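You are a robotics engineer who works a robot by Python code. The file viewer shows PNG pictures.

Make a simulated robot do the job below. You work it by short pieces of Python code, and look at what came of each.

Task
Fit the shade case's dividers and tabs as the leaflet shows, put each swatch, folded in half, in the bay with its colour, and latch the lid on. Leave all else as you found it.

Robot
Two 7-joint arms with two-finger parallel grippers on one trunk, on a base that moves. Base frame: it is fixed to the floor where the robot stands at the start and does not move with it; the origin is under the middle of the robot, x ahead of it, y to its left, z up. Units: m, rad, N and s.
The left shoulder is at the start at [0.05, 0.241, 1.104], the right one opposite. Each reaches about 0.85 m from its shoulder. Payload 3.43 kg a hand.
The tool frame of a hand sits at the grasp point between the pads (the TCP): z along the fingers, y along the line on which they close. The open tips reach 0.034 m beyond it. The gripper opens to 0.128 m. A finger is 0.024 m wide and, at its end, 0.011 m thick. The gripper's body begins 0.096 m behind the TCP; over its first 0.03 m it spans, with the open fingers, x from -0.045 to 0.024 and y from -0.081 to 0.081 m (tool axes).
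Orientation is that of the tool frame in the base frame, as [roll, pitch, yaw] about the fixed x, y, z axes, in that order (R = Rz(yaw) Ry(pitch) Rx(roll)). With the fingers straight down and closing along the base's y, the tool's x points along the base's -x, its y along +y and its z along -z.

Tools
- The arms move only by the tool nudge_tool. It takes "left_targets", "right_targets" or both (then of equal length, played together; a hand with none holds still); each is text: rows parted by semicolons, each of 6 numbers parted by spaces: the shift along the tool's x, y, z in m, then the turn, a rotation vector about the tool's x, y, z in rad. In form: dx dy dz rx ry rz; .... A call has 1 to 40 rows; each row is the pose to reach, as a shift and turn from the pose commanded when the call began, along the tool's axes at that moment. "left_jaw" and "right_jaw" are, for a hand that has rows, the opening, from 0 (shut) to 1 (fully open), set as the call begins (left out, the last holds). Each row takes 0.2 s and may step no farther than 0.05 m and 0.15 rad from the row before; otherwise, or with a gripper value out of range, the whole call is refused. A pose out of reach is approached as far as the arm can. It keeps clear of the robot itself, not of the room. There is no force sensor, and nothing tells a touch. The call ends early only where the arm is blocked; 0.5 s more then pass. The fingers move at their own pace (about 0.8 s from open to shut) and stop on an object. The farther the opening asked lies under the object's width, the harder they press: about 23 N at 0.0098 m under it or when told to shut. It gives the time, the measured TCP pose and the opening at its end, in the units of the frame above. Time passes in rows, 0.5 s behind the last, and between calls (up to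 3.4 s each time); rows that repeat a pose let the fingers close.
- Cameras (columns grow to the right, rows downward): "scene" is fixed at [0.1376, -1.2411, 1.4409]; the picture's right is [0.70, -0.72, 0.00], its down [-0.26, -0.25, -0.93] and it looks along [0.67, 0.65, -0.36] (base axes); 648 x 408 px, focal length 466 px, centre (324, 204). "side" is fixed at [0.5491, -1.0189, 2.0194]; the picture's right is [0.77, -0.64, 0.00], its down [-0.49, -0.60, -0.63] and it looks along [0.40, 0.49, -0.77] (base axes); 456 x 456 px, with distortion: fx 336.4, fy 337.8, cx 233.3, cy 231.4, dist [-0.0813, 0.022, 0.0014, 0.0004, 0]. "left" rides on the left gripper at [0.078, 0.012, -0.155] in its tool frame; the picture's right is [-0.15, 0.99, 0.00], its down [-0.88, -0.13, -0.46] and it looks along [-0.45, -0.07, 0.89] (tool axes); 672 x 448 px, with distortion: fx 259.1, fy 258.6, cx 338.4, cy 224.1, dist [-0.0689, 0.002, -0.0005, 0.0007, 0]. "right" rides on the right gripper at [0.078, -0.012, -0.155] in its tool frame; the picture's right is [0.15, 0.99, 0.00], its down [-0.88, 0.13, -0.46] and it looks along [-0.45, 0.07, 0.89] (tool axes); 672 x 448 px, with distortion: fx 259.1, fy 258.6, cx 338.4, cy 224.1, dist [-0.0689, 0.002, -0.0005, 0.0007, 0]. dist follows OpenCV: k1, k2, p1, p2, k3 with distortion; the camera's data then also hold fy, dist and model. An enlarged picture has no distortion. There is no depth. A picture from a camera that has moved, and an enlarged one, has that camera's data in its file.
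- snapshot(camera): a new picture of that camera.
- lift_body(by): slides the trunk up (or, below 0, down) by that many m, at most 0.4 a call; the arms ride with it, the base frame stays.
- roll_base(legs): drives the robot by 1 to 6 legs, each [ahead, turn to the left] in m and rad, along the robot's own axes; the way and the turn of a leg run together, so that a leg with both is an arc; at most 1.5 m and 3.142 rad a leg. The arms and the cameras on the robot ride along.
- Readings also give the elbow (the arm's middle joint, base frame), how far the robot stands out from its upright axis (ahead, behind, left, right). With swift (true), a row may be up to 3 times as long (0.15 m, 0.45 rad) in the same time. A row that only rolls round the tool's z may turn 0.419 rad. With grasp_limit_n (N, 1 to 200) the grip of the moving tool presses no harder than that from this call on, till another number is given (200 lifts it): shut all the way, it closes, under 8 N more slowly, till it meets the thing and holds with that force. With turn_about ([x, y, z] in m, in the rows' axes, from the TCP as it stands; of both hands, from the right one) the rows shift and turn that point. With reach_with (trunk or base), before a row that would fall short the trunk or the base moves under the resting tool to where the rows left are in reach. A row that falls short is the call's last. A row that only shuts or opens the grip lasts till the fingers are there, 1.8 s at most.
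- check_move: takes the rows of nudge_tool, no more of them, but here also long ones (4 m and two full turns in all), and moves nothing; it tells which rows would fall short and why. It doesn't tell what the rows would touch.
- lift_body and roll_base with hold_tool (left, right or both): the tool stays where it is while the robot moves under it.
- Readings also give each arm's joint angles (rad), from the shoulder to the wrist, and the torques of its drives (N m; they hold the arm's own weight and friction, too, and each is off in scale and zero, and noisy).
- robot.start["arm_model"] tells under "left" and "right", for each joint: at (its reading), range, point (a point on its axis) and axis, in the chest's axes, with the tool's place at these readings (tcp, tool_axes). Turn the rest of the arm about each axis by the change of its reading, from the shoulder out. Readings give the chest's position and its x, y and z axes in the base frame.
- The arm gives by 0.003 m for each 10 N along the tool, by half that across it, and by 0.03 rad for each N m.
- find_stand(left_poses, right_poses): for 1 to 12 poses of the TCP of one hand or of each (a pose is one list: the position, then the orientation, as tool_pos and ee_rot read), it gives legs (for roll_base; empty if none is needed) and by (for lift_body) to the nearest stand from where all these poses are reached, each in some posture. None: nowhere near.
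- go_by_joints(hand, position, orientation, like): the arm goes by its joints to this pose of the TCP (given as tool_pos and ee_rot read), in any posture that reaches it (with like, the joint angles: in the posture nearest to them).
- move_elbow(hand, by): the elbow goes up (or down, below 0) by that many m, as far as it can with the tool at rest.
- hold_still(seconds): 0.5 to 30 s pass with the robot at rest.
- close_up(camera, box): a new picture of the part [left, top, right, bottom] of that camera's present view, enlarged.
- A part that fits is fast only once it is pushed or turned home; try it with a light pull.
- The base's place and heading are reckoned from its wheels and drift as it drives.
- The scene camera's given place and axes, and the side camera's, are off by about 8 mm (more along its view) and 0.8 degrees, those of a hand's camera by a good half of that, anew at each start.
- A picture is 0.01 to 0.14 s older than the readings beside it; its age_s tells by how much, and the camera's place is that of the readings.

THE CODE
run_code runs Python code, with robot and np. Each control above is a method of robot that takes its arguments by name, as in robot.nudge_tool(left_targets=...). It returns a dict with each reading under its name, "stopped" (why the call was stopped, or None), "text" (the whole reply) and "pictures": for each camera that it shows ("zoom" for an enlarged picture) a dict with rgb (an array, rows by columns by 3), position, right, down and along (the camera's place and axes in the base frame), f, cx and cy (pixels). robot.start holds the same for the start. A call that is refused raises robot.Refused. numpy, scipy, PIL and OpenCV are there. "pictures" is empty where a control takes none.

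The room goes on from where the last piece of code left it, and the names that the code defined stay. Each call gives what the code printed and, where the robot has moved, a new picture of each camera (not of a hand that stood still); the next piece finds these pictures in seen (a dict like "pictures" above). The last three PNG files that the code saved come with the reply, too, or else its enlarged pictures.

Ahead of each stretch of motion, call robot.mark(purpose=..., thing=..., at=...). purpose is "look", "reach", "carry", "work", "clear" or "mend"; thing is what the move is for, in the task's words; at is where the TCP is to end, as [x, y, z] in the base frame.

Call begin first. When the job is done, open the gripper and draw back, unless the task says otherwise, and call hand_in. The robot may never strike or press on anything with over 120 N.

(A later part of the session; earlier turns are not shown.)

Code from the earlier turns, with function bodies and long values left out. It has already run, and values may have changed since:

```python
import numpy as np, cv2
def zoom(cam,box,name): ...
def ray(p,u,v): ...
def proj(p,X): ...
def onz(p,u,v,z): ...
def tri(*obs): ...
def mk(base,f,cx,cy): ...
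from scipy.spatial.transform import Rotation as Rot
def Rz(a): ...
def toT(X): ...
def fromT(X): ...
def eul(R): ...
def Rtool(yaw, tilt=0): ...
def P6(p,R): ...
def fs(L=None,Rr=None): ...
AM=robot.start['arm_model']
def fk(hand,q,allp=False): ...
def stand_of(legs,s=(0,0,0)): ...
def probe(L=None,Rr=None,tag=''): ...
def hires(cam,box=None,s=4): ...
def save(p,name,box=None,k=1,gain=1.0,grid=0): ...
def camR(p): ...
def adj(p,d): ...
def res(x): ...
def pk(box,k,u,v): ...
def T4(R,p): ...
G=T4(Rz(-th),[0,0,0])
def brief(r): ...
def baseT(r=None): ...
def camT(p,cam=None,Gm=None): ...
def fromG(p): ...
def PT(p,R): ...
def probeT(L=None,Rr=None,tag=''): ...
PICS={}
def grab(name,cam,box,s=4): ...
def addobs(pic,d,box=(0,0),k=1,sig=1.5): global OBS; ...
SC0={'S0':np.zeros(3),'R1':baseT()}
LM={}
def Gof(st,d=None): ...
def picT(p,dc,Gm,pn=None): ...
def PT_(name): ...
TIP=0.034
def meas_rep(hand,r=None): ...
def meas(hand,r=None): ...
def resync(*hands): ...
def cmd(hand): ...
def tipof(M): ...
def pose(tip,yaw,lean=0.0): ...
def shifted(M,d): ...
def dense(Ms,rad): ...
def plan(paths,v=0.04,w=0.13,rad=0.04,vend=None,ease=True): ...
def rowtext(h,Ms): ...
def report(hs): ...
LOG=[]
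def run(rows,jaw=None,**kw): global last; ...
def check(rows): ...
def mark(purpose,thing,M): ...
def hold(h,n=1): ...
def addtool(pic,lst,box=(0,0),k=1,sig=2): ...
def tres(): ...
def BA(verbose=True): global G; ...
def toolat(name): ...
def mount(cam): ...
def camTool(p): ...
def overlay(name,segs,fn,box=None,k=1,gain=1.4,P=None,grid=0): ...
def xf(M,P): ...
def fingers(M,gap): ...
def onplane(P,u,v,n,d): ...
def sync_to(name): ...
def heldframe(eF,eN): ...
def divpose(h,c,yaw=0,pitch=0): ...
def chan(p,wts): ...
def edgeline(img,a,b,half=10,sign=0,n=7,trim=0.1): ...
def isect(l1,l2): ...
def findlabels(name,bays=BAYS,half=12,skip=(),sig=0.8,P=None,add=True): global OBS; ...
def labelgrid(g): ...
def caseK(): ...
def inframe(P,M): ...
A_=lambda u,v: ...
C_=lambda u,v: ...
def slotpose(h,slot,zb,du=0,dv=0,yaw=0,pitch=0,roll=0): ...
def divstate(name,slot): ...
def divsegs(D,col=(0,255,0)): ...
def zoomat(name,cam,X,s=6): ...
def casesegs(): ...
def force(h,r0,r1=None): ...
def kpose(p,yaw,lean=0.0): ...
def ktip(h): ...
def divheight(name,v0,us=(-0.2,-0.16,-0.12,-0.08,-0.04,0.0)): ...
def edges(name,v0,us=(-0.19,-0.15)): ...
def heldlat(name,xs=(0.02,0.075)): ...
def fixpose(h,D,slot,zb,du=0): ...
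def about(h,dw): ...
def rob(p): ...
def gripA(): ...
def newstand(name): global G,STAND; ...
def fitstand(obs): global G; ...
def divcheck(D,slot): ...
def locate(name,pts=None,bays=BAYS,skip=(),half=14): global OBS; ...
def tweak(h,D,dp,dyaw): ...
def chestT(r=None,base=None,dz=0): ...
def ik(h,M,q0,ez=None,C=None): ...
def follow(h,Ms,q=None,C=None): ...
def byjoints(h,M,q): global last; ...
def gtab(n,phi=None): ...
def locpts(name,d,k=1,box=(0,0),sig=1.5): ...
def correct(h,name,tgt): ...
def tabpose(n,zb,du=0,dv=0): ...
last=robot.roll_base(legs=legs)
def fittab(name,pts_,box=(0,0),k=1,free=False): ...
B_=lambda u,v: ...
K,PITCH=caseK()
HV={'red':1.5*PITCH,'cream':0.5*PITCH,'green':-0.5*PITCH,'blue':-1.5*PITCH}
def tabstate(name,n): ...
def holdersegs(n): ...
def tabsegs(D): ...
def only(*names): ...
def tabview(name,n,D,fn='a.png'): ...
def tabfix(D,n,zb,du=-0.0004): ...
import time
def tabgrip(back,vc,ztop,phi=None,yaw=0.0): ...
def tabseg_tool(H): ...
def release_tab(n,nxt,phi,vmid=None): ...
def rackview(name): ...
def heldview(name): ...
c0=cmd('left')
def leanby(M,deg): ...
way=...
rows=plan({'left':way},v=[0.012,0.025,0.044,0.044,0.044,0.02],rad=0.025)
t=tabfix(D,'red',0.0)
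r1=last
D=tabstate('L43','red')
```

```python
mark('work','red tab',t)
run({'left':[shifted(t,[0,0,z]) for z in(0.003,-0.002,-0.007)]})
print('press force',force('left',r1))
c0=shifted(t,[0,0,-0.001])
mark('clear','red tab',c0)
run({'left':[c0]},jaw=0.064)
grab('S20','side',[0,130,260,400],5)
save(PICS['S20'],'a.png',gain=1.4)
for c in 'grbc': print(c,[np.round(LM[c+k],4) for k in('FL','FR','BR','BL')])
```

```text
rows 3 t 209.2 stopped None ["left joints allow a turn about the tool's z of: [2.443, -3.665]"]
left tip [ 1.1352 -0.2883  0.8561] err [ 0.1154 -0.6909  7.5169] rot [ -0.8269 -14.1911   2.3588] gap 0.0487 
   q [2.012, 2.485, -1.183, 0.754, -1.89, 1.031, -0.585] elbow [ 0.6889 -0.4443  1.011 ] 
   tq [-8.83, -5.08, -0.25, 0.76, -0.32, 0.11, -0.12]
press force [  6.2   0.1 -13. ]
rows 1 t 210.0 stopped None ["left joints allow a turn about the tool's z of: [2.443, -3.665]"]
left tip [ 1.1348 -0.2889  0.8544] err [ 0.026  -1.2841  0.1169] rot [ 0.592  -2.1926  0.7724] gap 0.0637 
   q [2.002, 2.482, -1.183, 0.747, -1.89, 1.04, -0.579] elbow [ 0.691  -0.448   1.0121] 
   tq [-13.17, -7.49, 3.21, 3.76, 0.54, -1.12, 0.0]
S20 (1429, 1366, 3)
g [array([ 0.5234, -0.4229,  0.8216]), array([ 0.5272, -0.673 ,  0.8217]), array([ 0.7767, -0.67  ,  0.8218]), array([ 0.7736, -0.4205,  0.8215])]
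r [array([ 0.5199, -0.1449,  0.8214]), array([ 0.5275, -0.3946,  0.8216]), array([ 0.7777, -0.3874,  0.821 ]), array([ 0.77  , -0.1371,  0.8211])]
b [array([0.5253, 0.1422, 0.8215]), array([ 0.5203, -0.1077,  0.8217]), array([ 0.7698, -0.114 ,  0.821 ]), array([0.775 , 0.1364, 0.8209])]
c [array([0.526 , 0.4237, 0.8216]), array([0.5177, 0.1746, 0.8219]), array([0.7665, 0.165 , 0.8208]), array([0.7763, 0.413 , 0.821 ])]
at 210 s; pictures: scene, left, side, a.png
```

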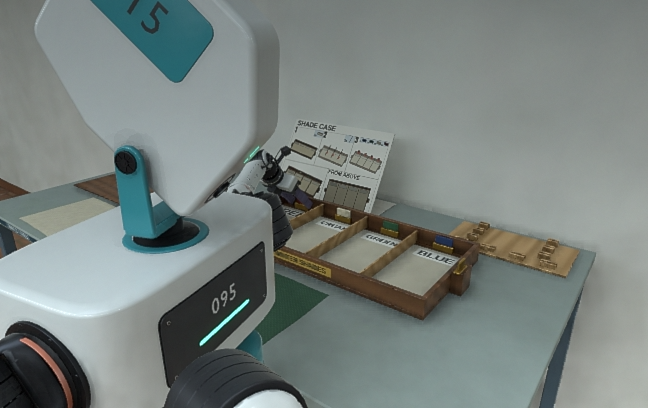

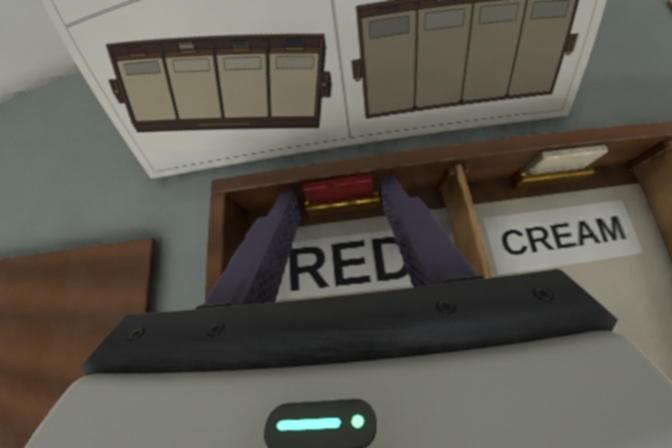

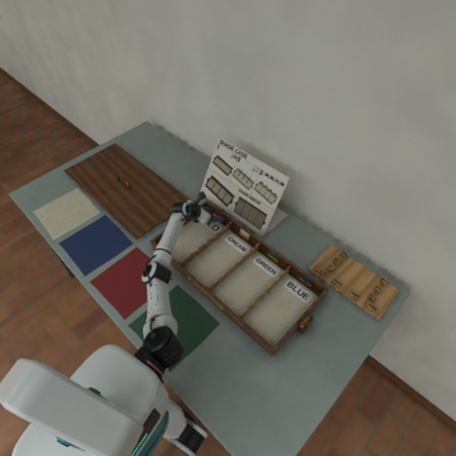

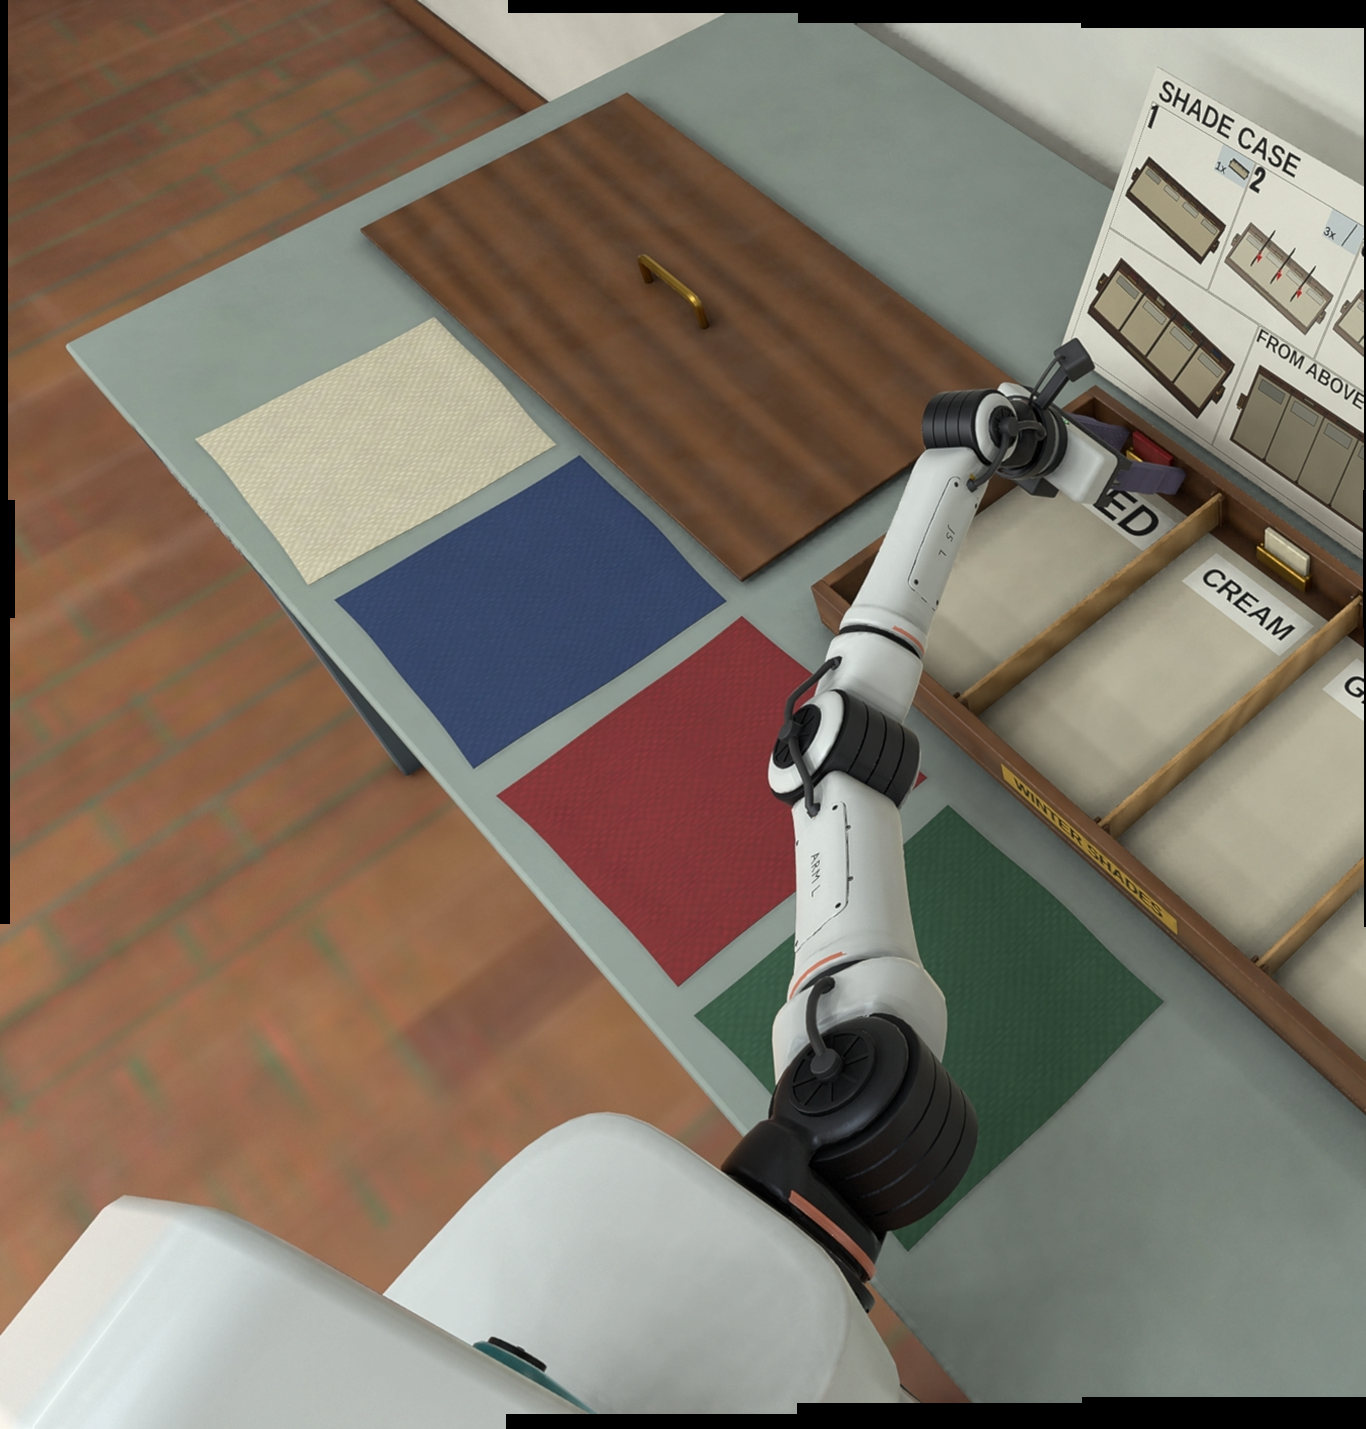

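```python
def cpose(tip,lean,tilt=0.0,yaw=0.0):
    """fingers close along v; lean toward +u (deg); tilt: the hand's body leans toward +v (deg)"""
    R=Rz(yaw)@Rot.from_rotvec([-np.radians(tilt),0,0]).as_matrix()@Rtool(np.pi,-np.radians(lean))
    return T4(R,np.array(tip,float)-TIP*R[:,2])
def caps(h,q,C):
    P,R,ps,ax=fk(h,q,True);W=lambda p:xf(C,p)[0];Tl=lambda x:W(P+R@np.array(x));sy=0.012 if h=='left' else -0.012
    return [(W(ps[1]),W(ps[3]),0.058),(W(ps[3]),W(ps[5]),0.046),(W(ps[5]),Tl([0,0,-0.13]),0.048),(Tl([-0.01,-0.045,-0.115]),Tl([-0.01,0.045,-0.115]),0.036),(Tl([0.03,0,-0.17]),Tl([0.082,sy,-0.16]),0.022),(Tl([0,0,-0.09]),Tl([0,0,0.02]),0.018)]
def segd(a,b,c,d):
    s=np.linspace(0,1,25)[:,None];A=a+(b-a)*s;B=c+(d-c)*s
    return np.min(np.linalg.norm(A[:,None]-B[None],axis=2))
def armgap(qL,qR,C):
    return min((segd(a,b,c,d)-r1-r2,i,j) for i,(a,b,r1) in enumerate(caps('left',qL,C)) for j,(c,d,r2) in enumerate(caps('right',qR,C)))
QL0=np.array([1.6,0.9,-1.6,1.2,-1.9,1.2,1.2]);QR0=np.array([1.6,1.0,-1.6,1.6,-1.9,1.3,1.0])
def evalpair(base,ML,MR,dz=0,qL=QL0,qR=QR0,ez=1.12,show=True,tag=''):
    C=chestT(base=base,dz=dz);a,ea,e1=ik('left',ML,qL,ez+dz,C);b,eb,e2=ik('right',MR,qR,ez+dz,C);gp=armgap(a,b,C)
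    if show: print(tag,'L',np.round(a,2),round(e1,1),'R',np.round(b,2),round(e2,1),'gap %.3f'%gp[0],gp[1:])
    return a,b,max(e1,e2),gp[0]
vb=K[1,3]+HV['green'];print(vb,K[:3,3])
UN,UF=0.875,1.065
for base in [(0.33,vb,0),(0.33,vb-0.04,0),(0.31,vb,-0.2),(0.31,vb+0.04,-0.2),(0.285,vb+0.04,-0.44),(0.285,vb+0.08,-0.44)]:
  for lf,ln in[(25,25),(30,35)]:
    print(base,lf,ln)
    for dv,z in[(-0.085,0.965),(0.05,0.84)]:
        evalpair(base,cpose([UF,vb+dv,z],lf,15),cpose([UN,vb+dv,z],ln,15),tag='   ')
```

```text
-0.6285226354415039 [ 1.0893 -0.5434  0.8328]
(0.33, np.float64(-0.6285226354415039), 0) 25 25
    L [ 1.71 -0.36 -1.29  0.13 -1.78  1.19  0.56] 20.0 R [ 1.61  0.26 -1.31  1.62 -2.04  1.96  1.14] 0.0 gap -0.029 (1, 4)
    L [ 1.64  0.11 -1.92  0.71 -1.3   0.9   0.64] 0.0 R [ 1.63 -0.16 -1.75  1.23 -1.93  1.58  1.35] 0.0 gap -0.008 (1, 4)
(0.33, np.float64(-0.6285226354415039), 0) 30 35
    L [ 1.7  -0.38 -1.26  0.13 -1.87  1.14  0.59] 4.7 R [ 1.61  0.32 -1.38  1.81 -2.15  1.9   1.24] 0.0 gap -0.026 (1, 4)
    L [ 1.64  0.19 -1.9   0.9  -1.51  0.82  0.84] 0.0 R [ 1.64 -0.12 -1.81  1.42 -2.09  1.57  1.51] 0.0 gap 0.001 (1, 4)
(0.33, np.float64(-0.6685226354415039), 0) 25 25
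    L [ 1.72 -0.31 -1.29  0.13 -1.76  1.22  0.49] 7.5 R [ 1.61  0.13 -1.3   1.51 -2.07  1.97  1.16] 0.0 gap -0.032 (1, 4)
    L [ 1.64  0.22 -1.89  0.79 -1.33  0.9   0.61] 0.0 R [ 1.64 -0.3  -1.77  1.04 -1.89  1.56  1.31] 0.0 gap -0.009 (1, 4)
(0.33, np.float64(-0.6685226354415039), 0) 30 35
    L [ 1.59 -0.18 -1.03  0.5  -2.16  1.27  0.69] 0.0 R [ 1.61  0.19 -1.38  1.71 -2.17  1.91  1.26] 0.0 gap -0.018 (1, 4)
    L [ 1.64  0.29 -1.88  0.97 -1.51  0.81  0.79] 0.0 R [ 1.64 -0.26 -1.82  1.25 -2.05  1.54  1.48] 0.0 gap -0.000 (1, 4)
(0.31, np.float64(-0.6285226354415039), -0.2) 25 25
    L [ 1.58 -0.11 -0.65  0.4  -2.47  1.39  0.62] 0.0 R [ 1.6  -0.05 -1.29  1.29 -2.14  1.85  0.93] 0.0 gap -0.026 (1, 4)
    L [ 1.64  0.46 -1.84  0.99 -1.5   0.92  0.8 ] 0.0 R [ 1.5  -0.4  -1.57  0.94 -2.15  1.57  1.08] 12.2 gap 0.007 (1, 4)
(0.31, np.float64(-0.6285226354415039), -0.2) 30 35
    L [ 1.6   0.08 -1.21  0.7  -2.05  1.28  0.87] 0.0 R [ 1.61  0.05 -1.38  1.52 -2.21  1.76  1.06] 0.0 gap -0.004 (1, 4)
    L [ 1.65  0.52 -1.85  1.13 -1.66  0.85  0.98] 0.0 R [ 1.64 -0.4  -1.84  1.09 -2.04  1.41  1.31] 0.0 gap 0.008 (1, 4)
(0.31, np.float64(-0.5885226354415038), -0.2) 25 25
    L [ 1.72 -0.22 -1.37  0.13 -1.74  1.21  0.62] 9.6 R [ 1.61  0.07 -1.3   1.38 -2.11  1.83  0.91] 0.0 gap -0.025 (1, 4)
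    L [ 1.64  0.36 -1.85  0.91 -1.49  0.92  0.84] 0.0 R [ 1.64 -0.33 -1.78  1.02 -1.9   1.46  1.14] 0.0 gap -0.001 (1, 4)
(0.31, np.float64(-0.5885226354415038), -0.2) 30 35
    L [ 1.58 -0.15 -0.88  0.42 -2.35  1.28  0.75] 0.0 R [ 1.61  0.17 -1.38  1.61 -2.19  1.74  1.04] 0.0 gap -0.013 (1, 4)
    L [ 1.64  0.41 -1.86  1.06 -1.66  0.85  1.02] 0.0 R [ 1.64 -0.26 -1.82  1.25 -2.08  1.43  1.33] 0.0 gap 0.010 (1, 4)
(0.285, np.float64(-0.5885226354415038), -0.44) 25 25
    L [ 1.6   0.29 -1.14  0.7  -2.04  1.38  0.85] 0.0 R [ 1.6  -0.36 -1.2   0.87 -2.27  1.68  0.6 ] 0.0 gap -0.011 (1, 4)
    L [ 1.66  0.76 -1.83  1.15 -1.61  0.94  0.95] 0.0 R [ 1.48 -0.4  -1.57  1.04 -2.17  1.4   0.95] 60.8 gap 0.061 (1, 4)
(0.285, np.float64(-0.5885226354415038), -0.44) 30 35
    L [ 1.61  0.38 -1.29  0.89 -2.02  1.31  1.01] 0.0 R [ 1.61 -0.2  -1.36  1.19 -2.24  1.57  0.8 ] 0.0 gap 0.006 (1, 4)
    L [ 1.66  0.8  -1.86  1.27 -1.77  0.88  1.11] 0.0 R [ 1.41 -0.4  -1.57  1.11 -2.39  1.39  1.03] 39.2 gap 0.051 (1, 4)
(0.285, np.float64(-0.5485226354415039), -0.44) 25 25
    L [ 1.58  0.04 -0.66  0.4  -2.51  1.39  0.71] 0.0 R [ 1.6  -0.24 -1.24  0.96 -2.21  1.67  0.59] 0.0 gap -0.019 (1, 4)
    L [ 1.65  0.65 -1.83  1.08 -1.61  0.95  0.99] 0.0 R [ 1.49 -0.4  -1.57  0.97 -2.16  1.42  0.9 ] 36.0 gap 0.038 (1, 4)
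(0.285, np.float64(-0.5485226354415039), -0.44) 30 35
    L [ 1.6   0.21 -1.2   0.69 -2.1   1.31  0.96] 0.0 R [ 1.61 -0.09 -1.37  1.27 -2.22  1.55  0.77] 0.0 gap 0.003 (1, 4)
    L [ 1.66  0.69 -1.86  1.2  -1.77  0.89  1.15] 0.0 R [ 1.42 -0.4  -1.57  1.05 -2.37  1.4   0.98] 12.9 gap 0.028 (1, 4)
at 210 s; pictures: none, as the robot has not moved
```

```python
FLIP=T4(Rz(np.pi),[0,0,0])
def ikm(h,M,q0,C):
    """joints with most margin: scan the elbow's height"""
    rg=np.array(AM[h]['range']);out=[]
    for ez in (-0.10,-0.04,0.02,0.08):
        q,e,er=ik(h,M,q0,C[2,3]+ez,C);out.append((q,e,er,min((q-rg[:,0]).min(),(rg[:,1]-q).min())))
    return out
import itertools
QRF=QR0.copy();QRF[6]-=np.pi
res=[]
t0=time.time()
for (ub,hd) in [(0.31,-0.2),(0.29,-0.35),(0.28,-0.5),(0.27,-0.7)]:
  for dvb in (0.0,0.05,0.10,0.15):
    for lf,ln,tl,tr in [(25,25,15,0),(25,25,15,-12),(30,30,15,0),(30,30,20,-12)]:
        base=(ub,vb+dvb,hd);w=[]
        for dv,z in[(-0.085,0.965),(0.05,0.84)]:
            a,b,er,gp=evalpair(base,cpose([UF,vb+dv,z],lf,tl),cpose([UN,vb+dv,z],ln,tr)@FLIP,qR=QRF,show=False)
            w.append((er,gp,a[1],a[3],b[1],b[3],max(abs(a[5]),abs(b[5]))))
        w=np.array(w);res.append((base,lf,ln,tl,tr,w))
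        if w[:,0].max()<1: print(np.round([ub,dvb,hd],2),lf,ln,tl,tr,'gap %.3f  Lq2 %.2f Lq4 %.2f  Rq2 %.2f Rq4 %.2f q6 %.2f'%(w[:,1].min(),w[:,2].min(),w[:,3].min(),w[:,4].min(),w[:,5].min(),w[:,6].max()))
print(time.time()-t0)
```

```text
[ 0.31  0.   -0.2 ] 25 25 15 0 gap 0.022  Lq2 -0.11 Lq4 0.40  Rq2 -0.24 Rq4 1.11 q6 1.65
[ 0.31  0.   -0.2 ] 25 25 15 -12 gap 0.042  Lq2 -0.11 Lq4 0.40  Rq2 -0.08 Rq4 1.28 q6 1.45
[ 0.31  0.   -0.2 ] 30 30 15 0 gap 0.034  Lq2 0.08 Lq4 0.70  Rq2 -0.21 Rq4 1.23 q6 1.60
[ 0.31  0.   -0.2 ] 30 30 20 -12 gap 0.064  Lq2 0.16 Lq4 0.80  Rq2 -0.06 Rq4 1.38 q6 1.40
[ 0.31  0.05 -0.2 ] 30 30 15 0 gap 0.021  Lq2 -0.27 Lq4 0.28  Rq2 -0.05 Rq4 1.38 q6 1.57
[ 0.31  0.05 -0.2 ] 30 30 20 -12 gap 0.060  Lq2 -0.06 Lq4 0.52  Rq2 0.09 Rq4 1.50 q6 1.37
[ 0.29  0.   -0.35] 25 25 15 -12 gap 0.056  Lq2 0.25 Lq4 0.69  Rq2 -0.35 Rq4 0.94 q6 1.42
[ 0.29  0.   -0.35] 30 30 20 -12 gap 0.067  Lq2 0.41 Lq4 0.96  Rq2 -0.31 Rq4 1.07 q6 1.34
[ 0.29  0.05 -0.35] 25 25 15 0 gap 0.023  Lq2 -0.09 Lq4 0.31  Rq2 -0.35 Rq4 0.94 q6 1.57
[ 0.29  0.05 -0.35] 25 25 15 -12 gap 0.043  Lq2 -0.09 Lq4 0.31  Rq2 -0.19 Rq4 1.09 q6 1.40
[ 0.29  0.05 -0.35] 30 30 15 0 gap 0.037  Lq2 0.14 Lq4 0.66  Rq2 -0.30 Rq4 1.08 q6 1.50
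[ 0.29  0.05 -0.35] 30 30 20 -12 gap 0.066  Lq2 0.24 Lq4 0.77  Rq2 -0.15 Rq4 1.21 q6 1.32
[ 0.29  0.1  -0.35] 30 30 20 -12 gap 0.060  Lq2 -0.03 Lq4 0.42  Rq2 -0.01 Rq4 1.31 q6 1.30
[ 0.28  0.05 -0.5 ] 30 30 20 -12 gap 0.071  Lq2 0.53 Lq4 1.01  Rq2 -0.40 Rq4 0.92 q6 1.29
[ 0.28  0.1  -0.5 ] 25 25 15 -12 gap 0.052  Lq2 0.08 Lq4 0.40  Rq2 -0.32 Rq4 0.88 q6 1.39
[ 0.28  0.1  -0.5 ] 30 30 15 0 gap 0.042  Lq2 0.25 Lq4 0.69  Rq2 -0.40 Rq4 0.92 q6 1.42
[ 0.28  0.1  -0.5 ] 30 30 20 -12 gap 0.070  Lq2 0.34 Lq4 0.81  Rq2 -0.26 Rq4 1.03 q6 1.28
[ 0.28  0.15 -0.5 ] 30 30 20 -12 gap 0.064  Lq2 0.08 Lq4 0.44  Rq2 -0.13 Rq4 1.10 q6 1.27
117.48569345474243
at 210 s; pictures: none, as the robot has not moved
```

```python
def PM(M):
    Mr=np.linalg.inv(G)@M;return [float(x) for x in np.r_[Mr[:3,3],eul(Mr[:3,:3])]]
def probeM(L,Rr,tag=''):
    kw={}
    if L: kw['left_poses']=[PM(M) for M in L]
    if Rr: kw['right_poses']=[PM(M) for M in Rr]
    r=robot.find_stand(**kw)
    print(tag,None if r['legs'] is None else (np.round(stand_of(r['legs'],baseT()),3),r['by'],r['legs']))
for n in ['green','red','cream','blue']:
    v_=K[1,3]+HV[n]
    for lf in (30,20,10):
        L=[cpose([UF,v_+dv,z],lf,20) for dv,z in[(-0.085,0.965),(0.05,0.84)]];Rr=[cpose([UN,v_+dv,z],lf,-12)@FLIP for dv,z in[(-0.085,0.965),(0.05,0.84)]]
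        probeM(L,Rr,n+str(lf))
print({k:np.round(v,3) for k,v in SC0.items()})
save(PICS['S20'],'a.png',k=0.2)
```

```text
green30 None
green20 None
green10 None
red30 None
red20 None
red10 None
cream30 (array([ 0.317, -0.463, -0.314]), 0.0, [[0.0, -0.321], [-0.2372, 0.0], [0.0, 1.368]])
cream20 None
cream10 None
blue30 (array([ 0.307, -0.773, -0.314]), 0.0, [[0.075, 0.0], [0.0, 1.047]])
blue20 None
blue10 None
{'S0': array([0., 0., 0.]), 'R1': array([ 0.87 , -1.427,  0.182]), 'R2': array([ 0.858, -1.429,  1.044]), 'F0': array([ 0.105, -0.603,  1.63 ]), 'F1': array([ 0.301, -0.426, -0.035]), 'F2': array([ 0.294, -0.744, -1.561]), 'F3': array([ 0.29 , -0.7  , -1.359])}
at 210 s; pictures: scene, side, a.png
```

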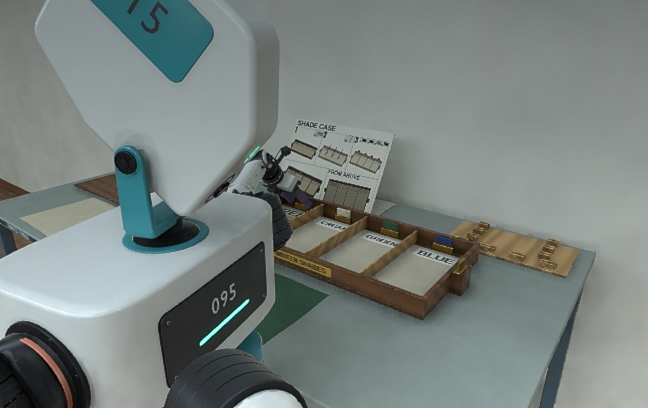

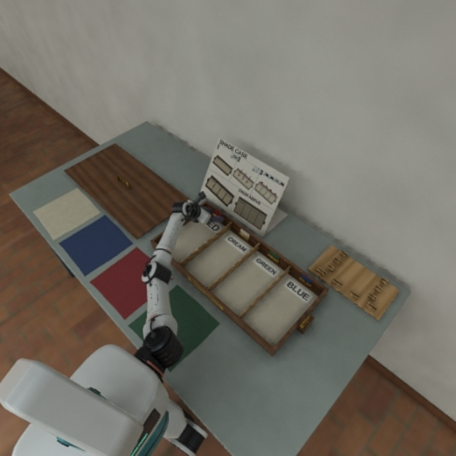

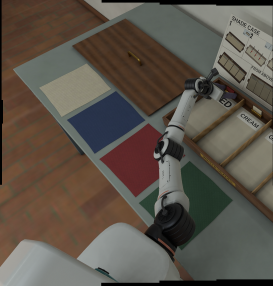

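```python
def swline(c):
    F=(LM[c+'FL']+LM[c+'FR'])/2;B=(LM[c+'BL']+LM[c+'BR'])/2;m=(F+B)/2;d=(B-F)/np.linalg.norm(B-F);return m,d,np.arctan2(d[1],d[0])
SP=0.095
def pickposes(m,yaw,z,lean=15):
    d=np.array([np.cos(yaw),np.sin(yaw),0]);m=np.r_[m[:2],z]
    return cpose(m+SP*d,lean,0,yaw),cpose(m-SP*d,lean,0,yaw)@FLIP
legs=[[-0.08,0.15],[-0.18,0.87]]
b1=np.array(stand_of(legs,baseT()));print(b1)
m,d,yw=swline('g');print(m,yw)
for lean in (10,15,22):
  for z in (0.90,0.822,1.0):
    a,b,er,gp=evalpair(b1,*pickposes(m,yw,z,lean),qR=QRF,tag='%d %.2f'%(lean,z))
b2=np.array(stand_of([[0.18,0]],b1));print(b2,b2[1]-vb)
for dv,z in[(-0.085,0.965),(0.05,0.84)]:
    evalpair(b2,cpose([UF,vb+dv,z],30,20),cpose([UN,vb+dv,z],30,-12)@FLIP,qR=QRF)
```

```text
[ 0.144  -0.5004 -0.3409]
[ 0.6502 -0.5466  0.8217] 0.010783029704390764
10 0.90 L [ 1.62  0.46 -1.44  1.35 -1.73  1.67  1.22] 0.0 R [ 1.61 -0.   -1.42  1.63 -1.69  1.67 -1.88] 0.0 gap 0.077 (1, 2)
10 0.82 L [ 1.64  0.46 -1.73  1.37 -1.65  1.4   1.27] 0.0 R [ 1.63  0.   -1.68  1.65 -1.69  1.41 -1.83] 0.0 gap 0.081 (1, 2)
10 1.00 L [ 1.6   0.34 -1.05  1.22 -1.92  2.01  1.12] 0.0 R [ 1.6  -0.11 -1.07  1.51 -1.75  2.01 -1.94] 0.0 gap 0.052 (1, 3)
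15 0.90 L [ 1.62  0.49 -1.46  1.46 -1.8   1.64  1.3 ] 0.0 R [ 1.61  0.02 -1.43  1.73 -1.76  1.64 -1.81] 0.0 gap 0.079 (1, 2)
15 0.82 L [ 1.64  0.49 -1.74  1.47 -1.76  1.38  1.37] 0.0 R [ 1.63  0.02 -1.69  1.74 -1.79  1.39 -1.74] 0.0 gap 0.083 (1, 2)
15 1.00 L [ 1.59  0.37 -1.07  1.34 -1.95  1.98  1.18] 0.0 R [ 1.59 -0.09 -1.08  1.61 -1.8   1.99 -1.9 ] 0.0 gap 0.055 (1, 3)
22 0.90 L [ 1.62  0.52 -1.5   1.6  -1.9   1.61  1.41] 0.0 R [ 1.61  0.05 -1.46  1.85 -1.88  1.62 -1.71] 0.0 gap 0.077 (1, 3)
22 0.82 L [ 1.64  0.51 -1.77  1.6  -1.9   1.37  1.5 ] 0.0 R [ 1.63  0.04 -1.72  1.86 -1.94  1.38 -1.61] 0.0 gap 0.080 (2, 2)
22 1.00 L [ 1.6   0.42 -1.13  1.49 -1.99  1.93  1.26] 0.0 R [ 1.59 -0.05 -1.12  1.75 -1.87  1.94 -1.83] 0.0 gap 0.057 (1, 3)
[ 0.3136 -0.5605 -0.3409] 0.06797609233896029
 L [ 1.61  0.23 -1.31  0.86 -1.98  1.23  1.07] 0.0 R [ 1.61  0.3  -1.34  1.52 -1.83  1.33 -2.2 ] 0.0 gap 0.070 (1, 3)
 L [ 1.65  0.66 -1.86  1.28 -1.76  0.81  1.2 ] 0.0 R [ 1.63 -0.04 -1.76  1.39 -1.91  1.   -1.85] 0.0 gap 0.072 (2, 3)
at 210 s; pictures: none, as the robot has not moved
```

```python
def BT(b): return T4(Rz(b[2]),[b[0],b[1],0])
def rebase(M,bfrom,bto=None): return BT(baseT() if bto is None else bto)@np.linalg.inv(BT(bfrom))@M
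hL,hR=[rebase(M,b1) for M in pickposes(m,yw,0.90,15)]
cL,cR=cmd('left'),cmd('right')
def spin(M,a): return M@T4(Rz(a),[0,0,0])
def mix(A,B,s):
    r=Rot.from_matrix(A[:3,:3]);return T4((r*Rot.from_rotvec(s*(r.inv()*Rot.from_matrix(B[:3,:3])).as_rotvec())).as_matrix(),A[:3,3]*(1-s)+B[:3,3]*s)
wL=[shifted(cL,[-0.008,0,0.06]),pose([1.07,-0.46,0.945],np.pi-0.1,np.radians(25)),pose([1.0,-0.85,0.95],np.pi-0.45,np.radians(22)),pose([0.80,-1.13,0.93],np.pi-0.8,np.radians(18)),hL]
hRu=hR@FLIP
wR=[spin(mix(cR,hRu,s),-np.pi*a) for s,a in[(0.02,0.04),(0.15,0.2),(0.45,0.55),(0.75,0.8),(1,1)]]
rows=plan({'left':wL,'right':wR},v=[0.025,0.044,0.044,0.044,0.044],w=0.135,rad=0.06)
fl=follow('left',rows['left']);fr=follow('right',rows['right']);C=chestT()
for M,a,b in list(zip(rows['left'],fl,fr))[::2]: print(np.round(tipof(M),3),np.round(a[0],2),round(a[1][2],3),round(a[2],1),'|',np.round(b[0],2),round(b[1][2],3),round(b[2],1),'gap %.3f'%armgap(a[0],b[0],C)[0])
check(rows);save(PICS['S20'],'a.png',k=0.1)
```

```text
[ 1.134 -0.288  0.863] [ 1.99  2.5  -1.18  0.79 -1.89  1.06 -0.55] 1.015 0.0 | [ 2.14  1.04 -1.73  2.15 -1.38  1.57  1.08] 1.195 0.0 gap 0.366
[ 1.126 -0.294  0.902] [ 1.92  2.52 -1.14  0.88 -1.89  1.14 -0.47] 1.03 0.0 | [ 2.14  1.03 -1.73  2.16 -1.38  1.56  0.99] 1.197 0.0 gap 0.366
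[ 1.102 -0.362  0.927] [ 1.85  2.56 -1.18  1.16 -1.91  1.33 -0.21] 1.042 0.0 | [ 2.12  0.98 -1.72  2.16 -1.38  1.54  0.81] 1.2 0.0 gap 0.366
[ 1.08  -0.433  0.939] [ 1.79  2.54 -1.2   1.35 -1.88  1.5  -0.02] 1.058 0.0 | [ 2.09  0.92 -1.71  2.17 -1.39  1.52  0.61] 1.204 0.0 gap 0.366
[ 1.062 -0.504  0.945] [ 1.78  2.5  -1.22  1.51 -1.85  1.6   0.14] 1.063 0.0 | [ 2.07  0.86 -1.7   2.16 -1.4   1.51  0.43] 1.206 0.0 gap 0.366
[ 1.047 -0.59   0.947] [ 1.79  2.44 -1.26  1.7  -1.83  1.64  0.32] 1.062 0.0 | [ 2.05  0.8  -1.69  2.16 -1.41  1.5   0.26] 1.208 0.0 gap 0.366
[ 1.032 -0.676  0.948] [ 1.78  2.32 -1.3   1.82 -1.82  1.66  0.48] 1.068 0.0 | [ 2.03  0.74 -1.68  2.15 -1.43  1.48  0.06] 1.21 0.0 gap 0.358
[ 1.016 -0.761  0.949] [ 1.77  2.16 -1.34  1.87 -1.81  1.67  0.63] 1.078 0.0 | [ 2.01  0.67 -1.67  2.13 -1.44  1.47 -0.15] 1.211 0.0 gap 0.328
[ 0.995 -0.845  0.949] [ 1.75  1.96 -1.37  1.88 -1.81  1.67  0.76] 1.091 0.0 | [ 1.99  0.6  -1.66  2.11 -1.46  1.46 -0.34] 1.211 0.0 gap 0.304
[ 0.951 -0.92   0.945] [ 1.73  1.78 -1.39  1.92 -1.79  1.68  0.9 ] 1.1 0.0 | [ 1.97  0.52 -1.66  2.07 -1.47  1.45 -0.54] 1.211 0.0 gap 0.281
[ 0.9  -0.99  0.94] [ 1.71  1.58 -1.41  1.91 -1.78  1.68  1.02] 1.11 0.0 | [ 1.95  0.44 -1.65  2.03 -1.49  1.44 -0.74] 1.209 0.0 gap 0.264
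[ 0.849 -1.061  0.935] [ 1.69  1.35 -1.43  1.84 -1.78  1.67  1.1 ] 1.117 0.0 | [ 1.93  0.36 -1.65  1.99 -1.5   1.43 -0.92] 1.207 0.0 gap 0.251
[ 0.793 -1.126  0.929] [ 1.67  1.12 -1.45  1.73 -1.78  1.65  1.14] 1.122 0.0 | [ 1.91  0.29 -1.65  1.94 -1.52  1.42 -1.11] 1.205 0.0 gap 0.242
[ 0.718 -1.167  0.919] [ 1.66  0.92 -1.46  1.69 -1.78  1.65  1.23] 1.124 0.0 | [ 1.9   0.19 -1.65  1.87 -1.53  1.41 -1.34] 1.201 0.0 gap 0.159
[ 0.64  -1.202  0.909] [ 1.64  0.71 -1.47  1.6  -1.78  1.64  1.29] 1.124 0.0 | [ 1.88  0.11 -1.66  1.8  -1.54  1.4  -1.57] 1.196 0.0 gap 0.105
[ 0.577 -1.231  0.901] [ 1.63  0.52 -1.48  1.48 -1.78  1.63  1.3 ] 1.123 0.0 | [ 1.86  0.04 -1.66  1.74 -1.55  1.39 -1.76] 1.192 0.0 gap 0.085
32 rows: right hand would fall short: row 29, 30, 31, 32 (row 29: the arm would meet the robot's body; short by 0.003 m and 1.117 rad; another posture of the arm reaches the last pose; with reach_with the robot looks for a place from which the rows are in reach)
at 210 s; pictures: scene, side, a.png
```

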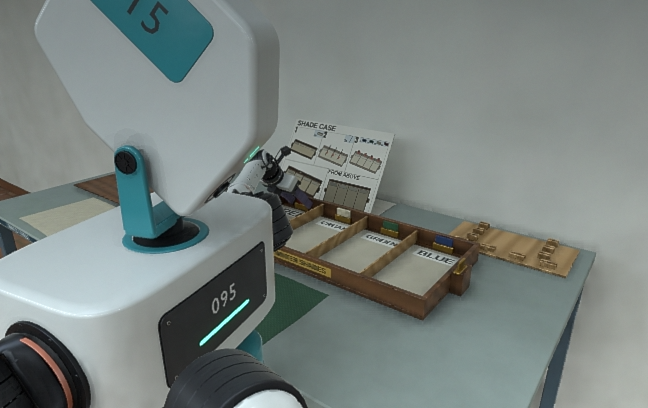

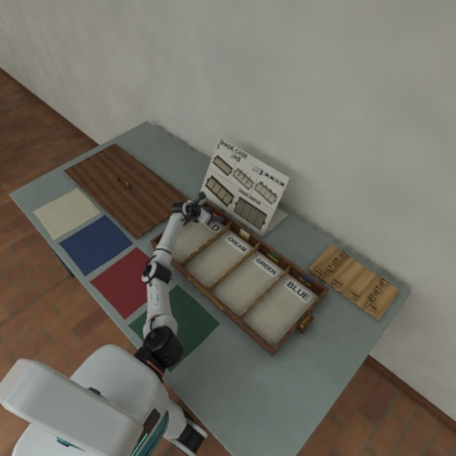

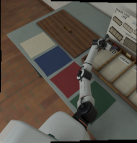

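```python
def chk(paths,tag=''):
    r=robot.check_move(**{h+'_targets':rowtext(h,Ms) for h,Ms in paths.items()});print(tag,r['text'][:330]);return r
B0=BT(baseT())
def rp(x,y,z,lean,tilt=0,yaw=0.34): return B0@cpose([x,y,z],lean,tilt,yaw)
def rway(Mu,flip=1): return [spin(mix(cR,Mu,s),-np.pi*a*flip) for s,a in[(0.15,0.3),(0.45,0.6),(0.75,0.85),(1,1)]]
print(np.round(np.linalg.inv(B0)@np.r_[tipof(hR),1],3))
chk({'right':rway(hRu)},'right only')
chk({'right':rway(hRu,0)},'right only, unflipped')
for x,y,z in[(0.45,0.10,0.9),(0.5,0.10,0.9),(0.55,0.1,0.9),(0.42,0.05,0.9),(0.42,0.0,0.9),(0.45,0.1,0.822),(0.5,0.1,0.822)]:
    chk({'right':rway(rp(x,y,z,15))},str((x,y,z)))
save(PICS['S20'],'a.png',k=0.1)
```

```text
[0.403 0.093 0.9   1.   ]
right only right hand would fall short: row 4 (row 4: the arm would meet the robot's body; short by 0.015 m and 0.977 rad; another posture of the arm reaches the last pose; with reach_with the robot looks for a place from which the rows are in reach)
right only, unflipped every row is in reach
(0.45, 0.1, 0.9) right hand would fall short: row 4 (row 4: the arm would meet the robot's body; short by 0.015 m and 1.012 rad; another posture of the arm reaches the last pose; with reach_with the robot looks for a place from which the rows are in reach)
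(0.5, 0.1, 0.9) right hand would fall short: row 4 (row 4: the arm would meet the robot's body; short by 0.014 m and 0.908 rad; another posture of the arm reaches the last pose; with reach_with the robot looks for a place from which the rows are in reach)
(0.55, 0.1, 0.9) right hand would fall short: row 4 (row 4: the arm would meet the robot's body; short by 0.012 m and 0.785 rad; another posture of the arm reaches the last pose; with reach_with the robot looks for a place from which the rows are in reach)
(0.42, 0.05, 0.9) right hand would fall short: row 4 (row 4: the arm would meet the robot's body; short by 0.009 m and 0.716 rad; another posture of the arm reaches the last pose; with reach_with the robot looks for a place from which the rows are in reach)
(0.42, 0.0, 0.9) right hand would fall short: row 4 (row 4: joint 3, 7 at its end (1 is at the shoulder); short by 0.006 m and 0.576 rad; another posture of the arm reaches the last pose; with reach_with the robot looks for a place from which the rows are in reach)
(0.45, 0.1, 0.822) right hand would fall short: row 4 (row 4: joint 6, 7 at its end (1 is at the shoulder); short by 0.015 m and 0.995 rad; another posture of the arm reaches the last pose; with reach_with the robot looks for a place from which the rows are in reach)
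(0.5, 0.1, 0.822) right hand would fall short: row 4 (row 4: the arm would meet the robot's body; short by 0.013 m and 0.768 rad; another posture of the arm reaches the last pose; with reach_with the robot looks for a place from which the rows are in reach)
at 210 s; pictures: scene, side, a.png
```

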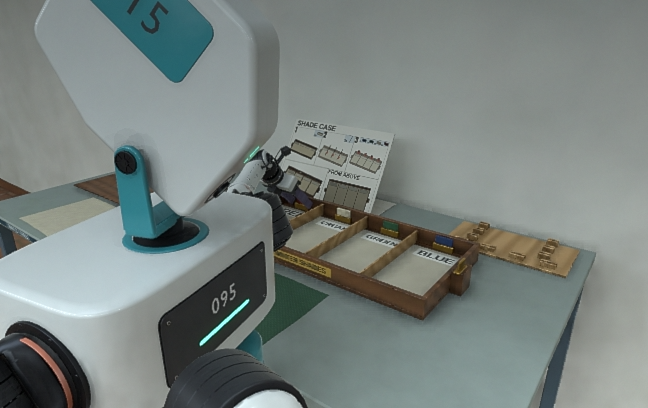

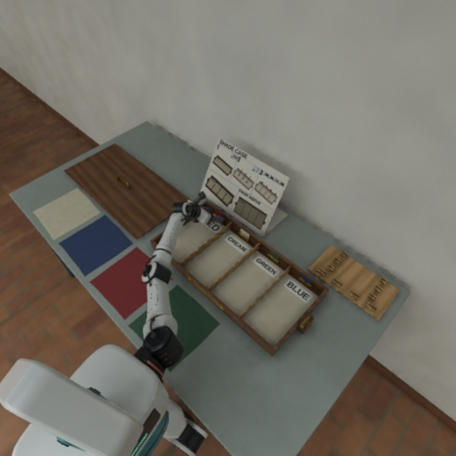

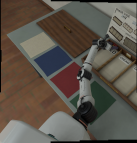

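```python
def rowtext(h,Ms):
    I=np.linalg.inv(cmd(h));out=[];prev=np.zeros(3)
    for M in Ms:
        D_=I@M;r=Rot.from_matrix(D_[:3,:3]).as_rotvec();a=np.linalg.norm(r)
        if a>1.5:
            r2=r*(a-2*np.pi)/a
            if np.linalg.norm(r2-prev)<np.linalg.norm(r-prev): r=r2
        prev=r;out.append(' '.join('%.5f'%x for x in np.r_[D_[:3,3],r]))
    return '; '.join(out)
check(rows);print(rowtext('right',rows['right']).split('; ')[-7:]);save(PICS['S20'],'a.png',k=0.1)
```

```text
32 rows: every row is in reach
['-0.02469 -0.26091 0.06040 0.02191 0.09440 -2.88937', '-0.02607 -0.27548 0.06378 0.01850 0.10445 -3.01677', '-0.02740 -0.28955 0.06703 0.01424 0.11490 -3.13888', '-0.02871 -0.30343 0.07025 0.00938 0.12581 -3.25900', '-0.03003 -0.31732 0.07346 0.00407 0.13724 -3.37908', '-0.03082 -0.32565 0.07539 0.00066 0.14438 -3.45111', '-0.03114 -0.32912 0.07620 -0.00081 0.14742 -3.48111']
at 210 s; pictures: scene, side, a.png
```

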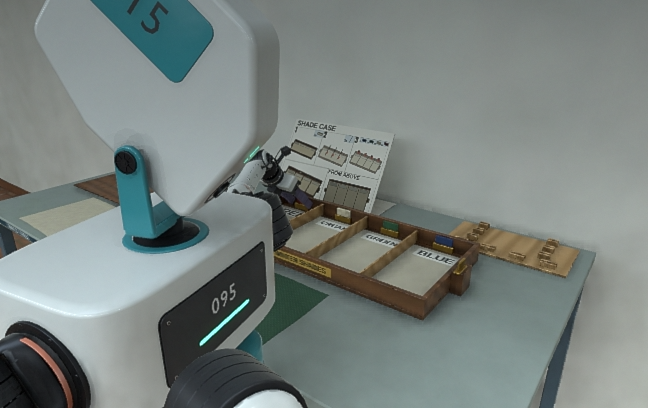

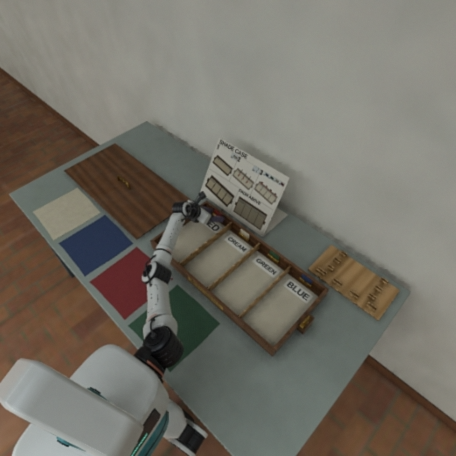

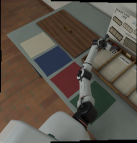

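```python
wL=[leanby(shifted(cL,[-0.008,0,0.06]),-6),pose([1.07,-0.46,0.945],np.pi-0.1,np.radians(21)),pose([1.0,-0.85,0.95],np.pi-0.45,np.radians(20)),pose([0.80,-1.13,0.93],np.pi-0.8,np.radians(17)),hL]
rows=plan({'left':wL,'right':wR},v=[0.025,0.044,0.044,0.044,0.044],w=0.135,rad=0.06)
print(max(a[0][1] for a in follow('left',rows['left'])))
r=check(rows)
if 'every row' in r['text']:
    mark('reach','green swatch',hL)
    run(rows,jaw={'right':0.045})
```

```text
2.488107616115405
32 rows: every row is in reach
rows 32 t 216.9 stopped None ["left joints allow a turn about the tool's z of: [4.189, -1.745]", "right joints allow a turn about the tool's z of: [4.712, -1.222]"]
left tip [ 0.5689 -1.2357  0.9007] err [ 1.8681 -0.3831  0.633 ] rot [-3.1487  0.7813  1.6074] gap 0.0637 
   q [1.618, 0.499, -1.457, 1.466, -1.799, 1.642, 1.297] elbow [ 0.7197 -0.9474  1.1173] 
   tq [13.27, -0.47, 5.93, -0.85, -0.3, -0.41, -0.08]
right tip [ 0.4656 -1.0757  0.9022] err [-0.2233 -1.2819  2.224 ] rot [ 0.1831 -0.7536 -1.1578] gap 0.0447 
   q [1.859, 0.024, -1.651, 1.723, -1.553, 1.4, -1.782] elbow [ 0.1399 -1.0885  1.1894] 
   tq [12.22, 1.46, 4.99, -1.79, -0.24, -0.05, 0.03]
at 217 s; pictures: scene, right, left, side
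```

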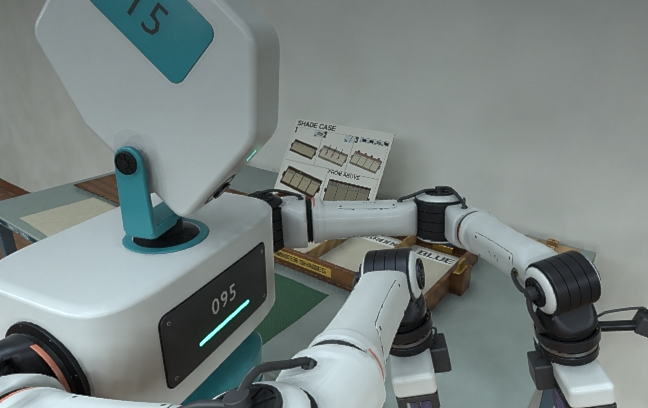

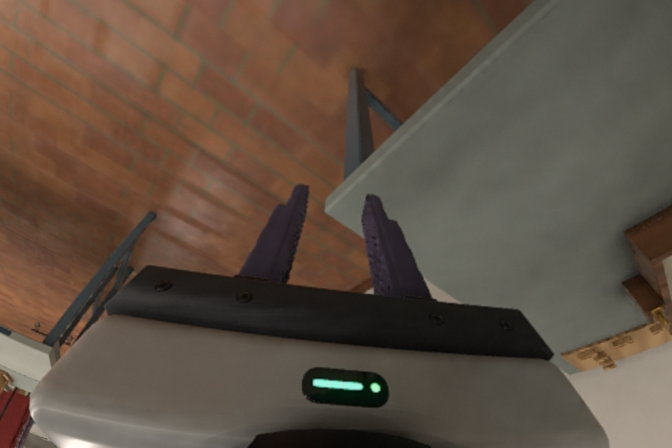

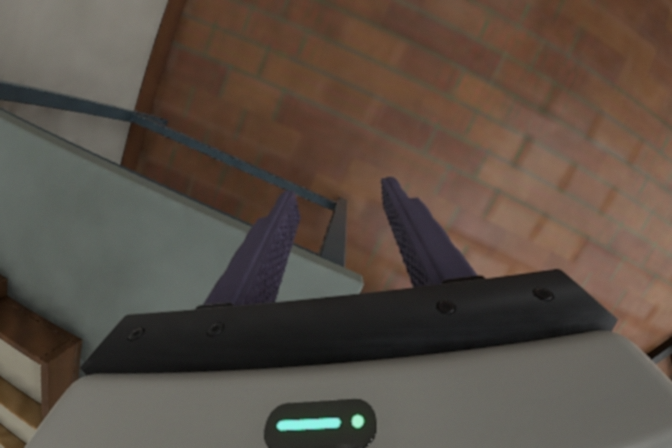

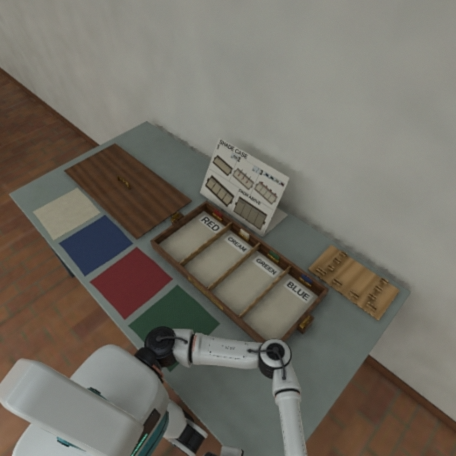

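```python
grab('S21','side',[140,150,400,360],6);save(PICS['S21'],'a.png',gain=1.4)
def drive(legs,name,purpose,thing,**kw):
    global last
    b=np.array(stand_of(legs,baseT()));mark(purpose,thing,BT(b)@np.linalg.inv(BT(baseT()))@cmd('left'))
    last=robot.roll_base(legs=legs,**kw);LOG.append(last)
    print('t',last['time_s'],last['stopped'],[l for l in last['text'].split('\n') if not l.startswith(('time_s','left','right','trunk','robot x','stands','chest'))])
    newstand(name);print('aimed',np.round(b,3),'odometry',np.round(baseT(),3));report(['left','right'])
drive([[-0.08,0.15],[-0.18,0.90]],'G0','reach','green swatch')
```

```text
S21 (1297, 1598, 3)
t 220.4 None []
aimed [ 0.142 -0.502 -0.311] odometry [ 0.139 -0.502 -0.315]
left tip [ 0.7432 -0.5268  0.9023] err [0. 0. 0.] rot [0. 0. 0.] gap 0.0637 
   q [1.618, 0.496, -1.456, 1.461, -1.798, 1.644, 1.295] elbow [ 0.5658 -0.2506  1.1163] 
   tq [14.1, -1.03, 5.47, -0.93, -0.31, -0.31, -0.02]
right tip [ 0.5519 -0.5367  0.9016] err [0. 0. 0.] rot [0. 0. 0.] gap 0.0447 
   q [1.859, 0.023, -1.651, 1.724, -1.553, 1.4, -1.778] elbow [ 0.4009 -0.8284  1.1887] 
   tq [12.26, 2.34, 5.43, -1.71, -0.16, -0.01, -0.01]
at 220 s; pictures: scene, right, left, side, a.png
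```

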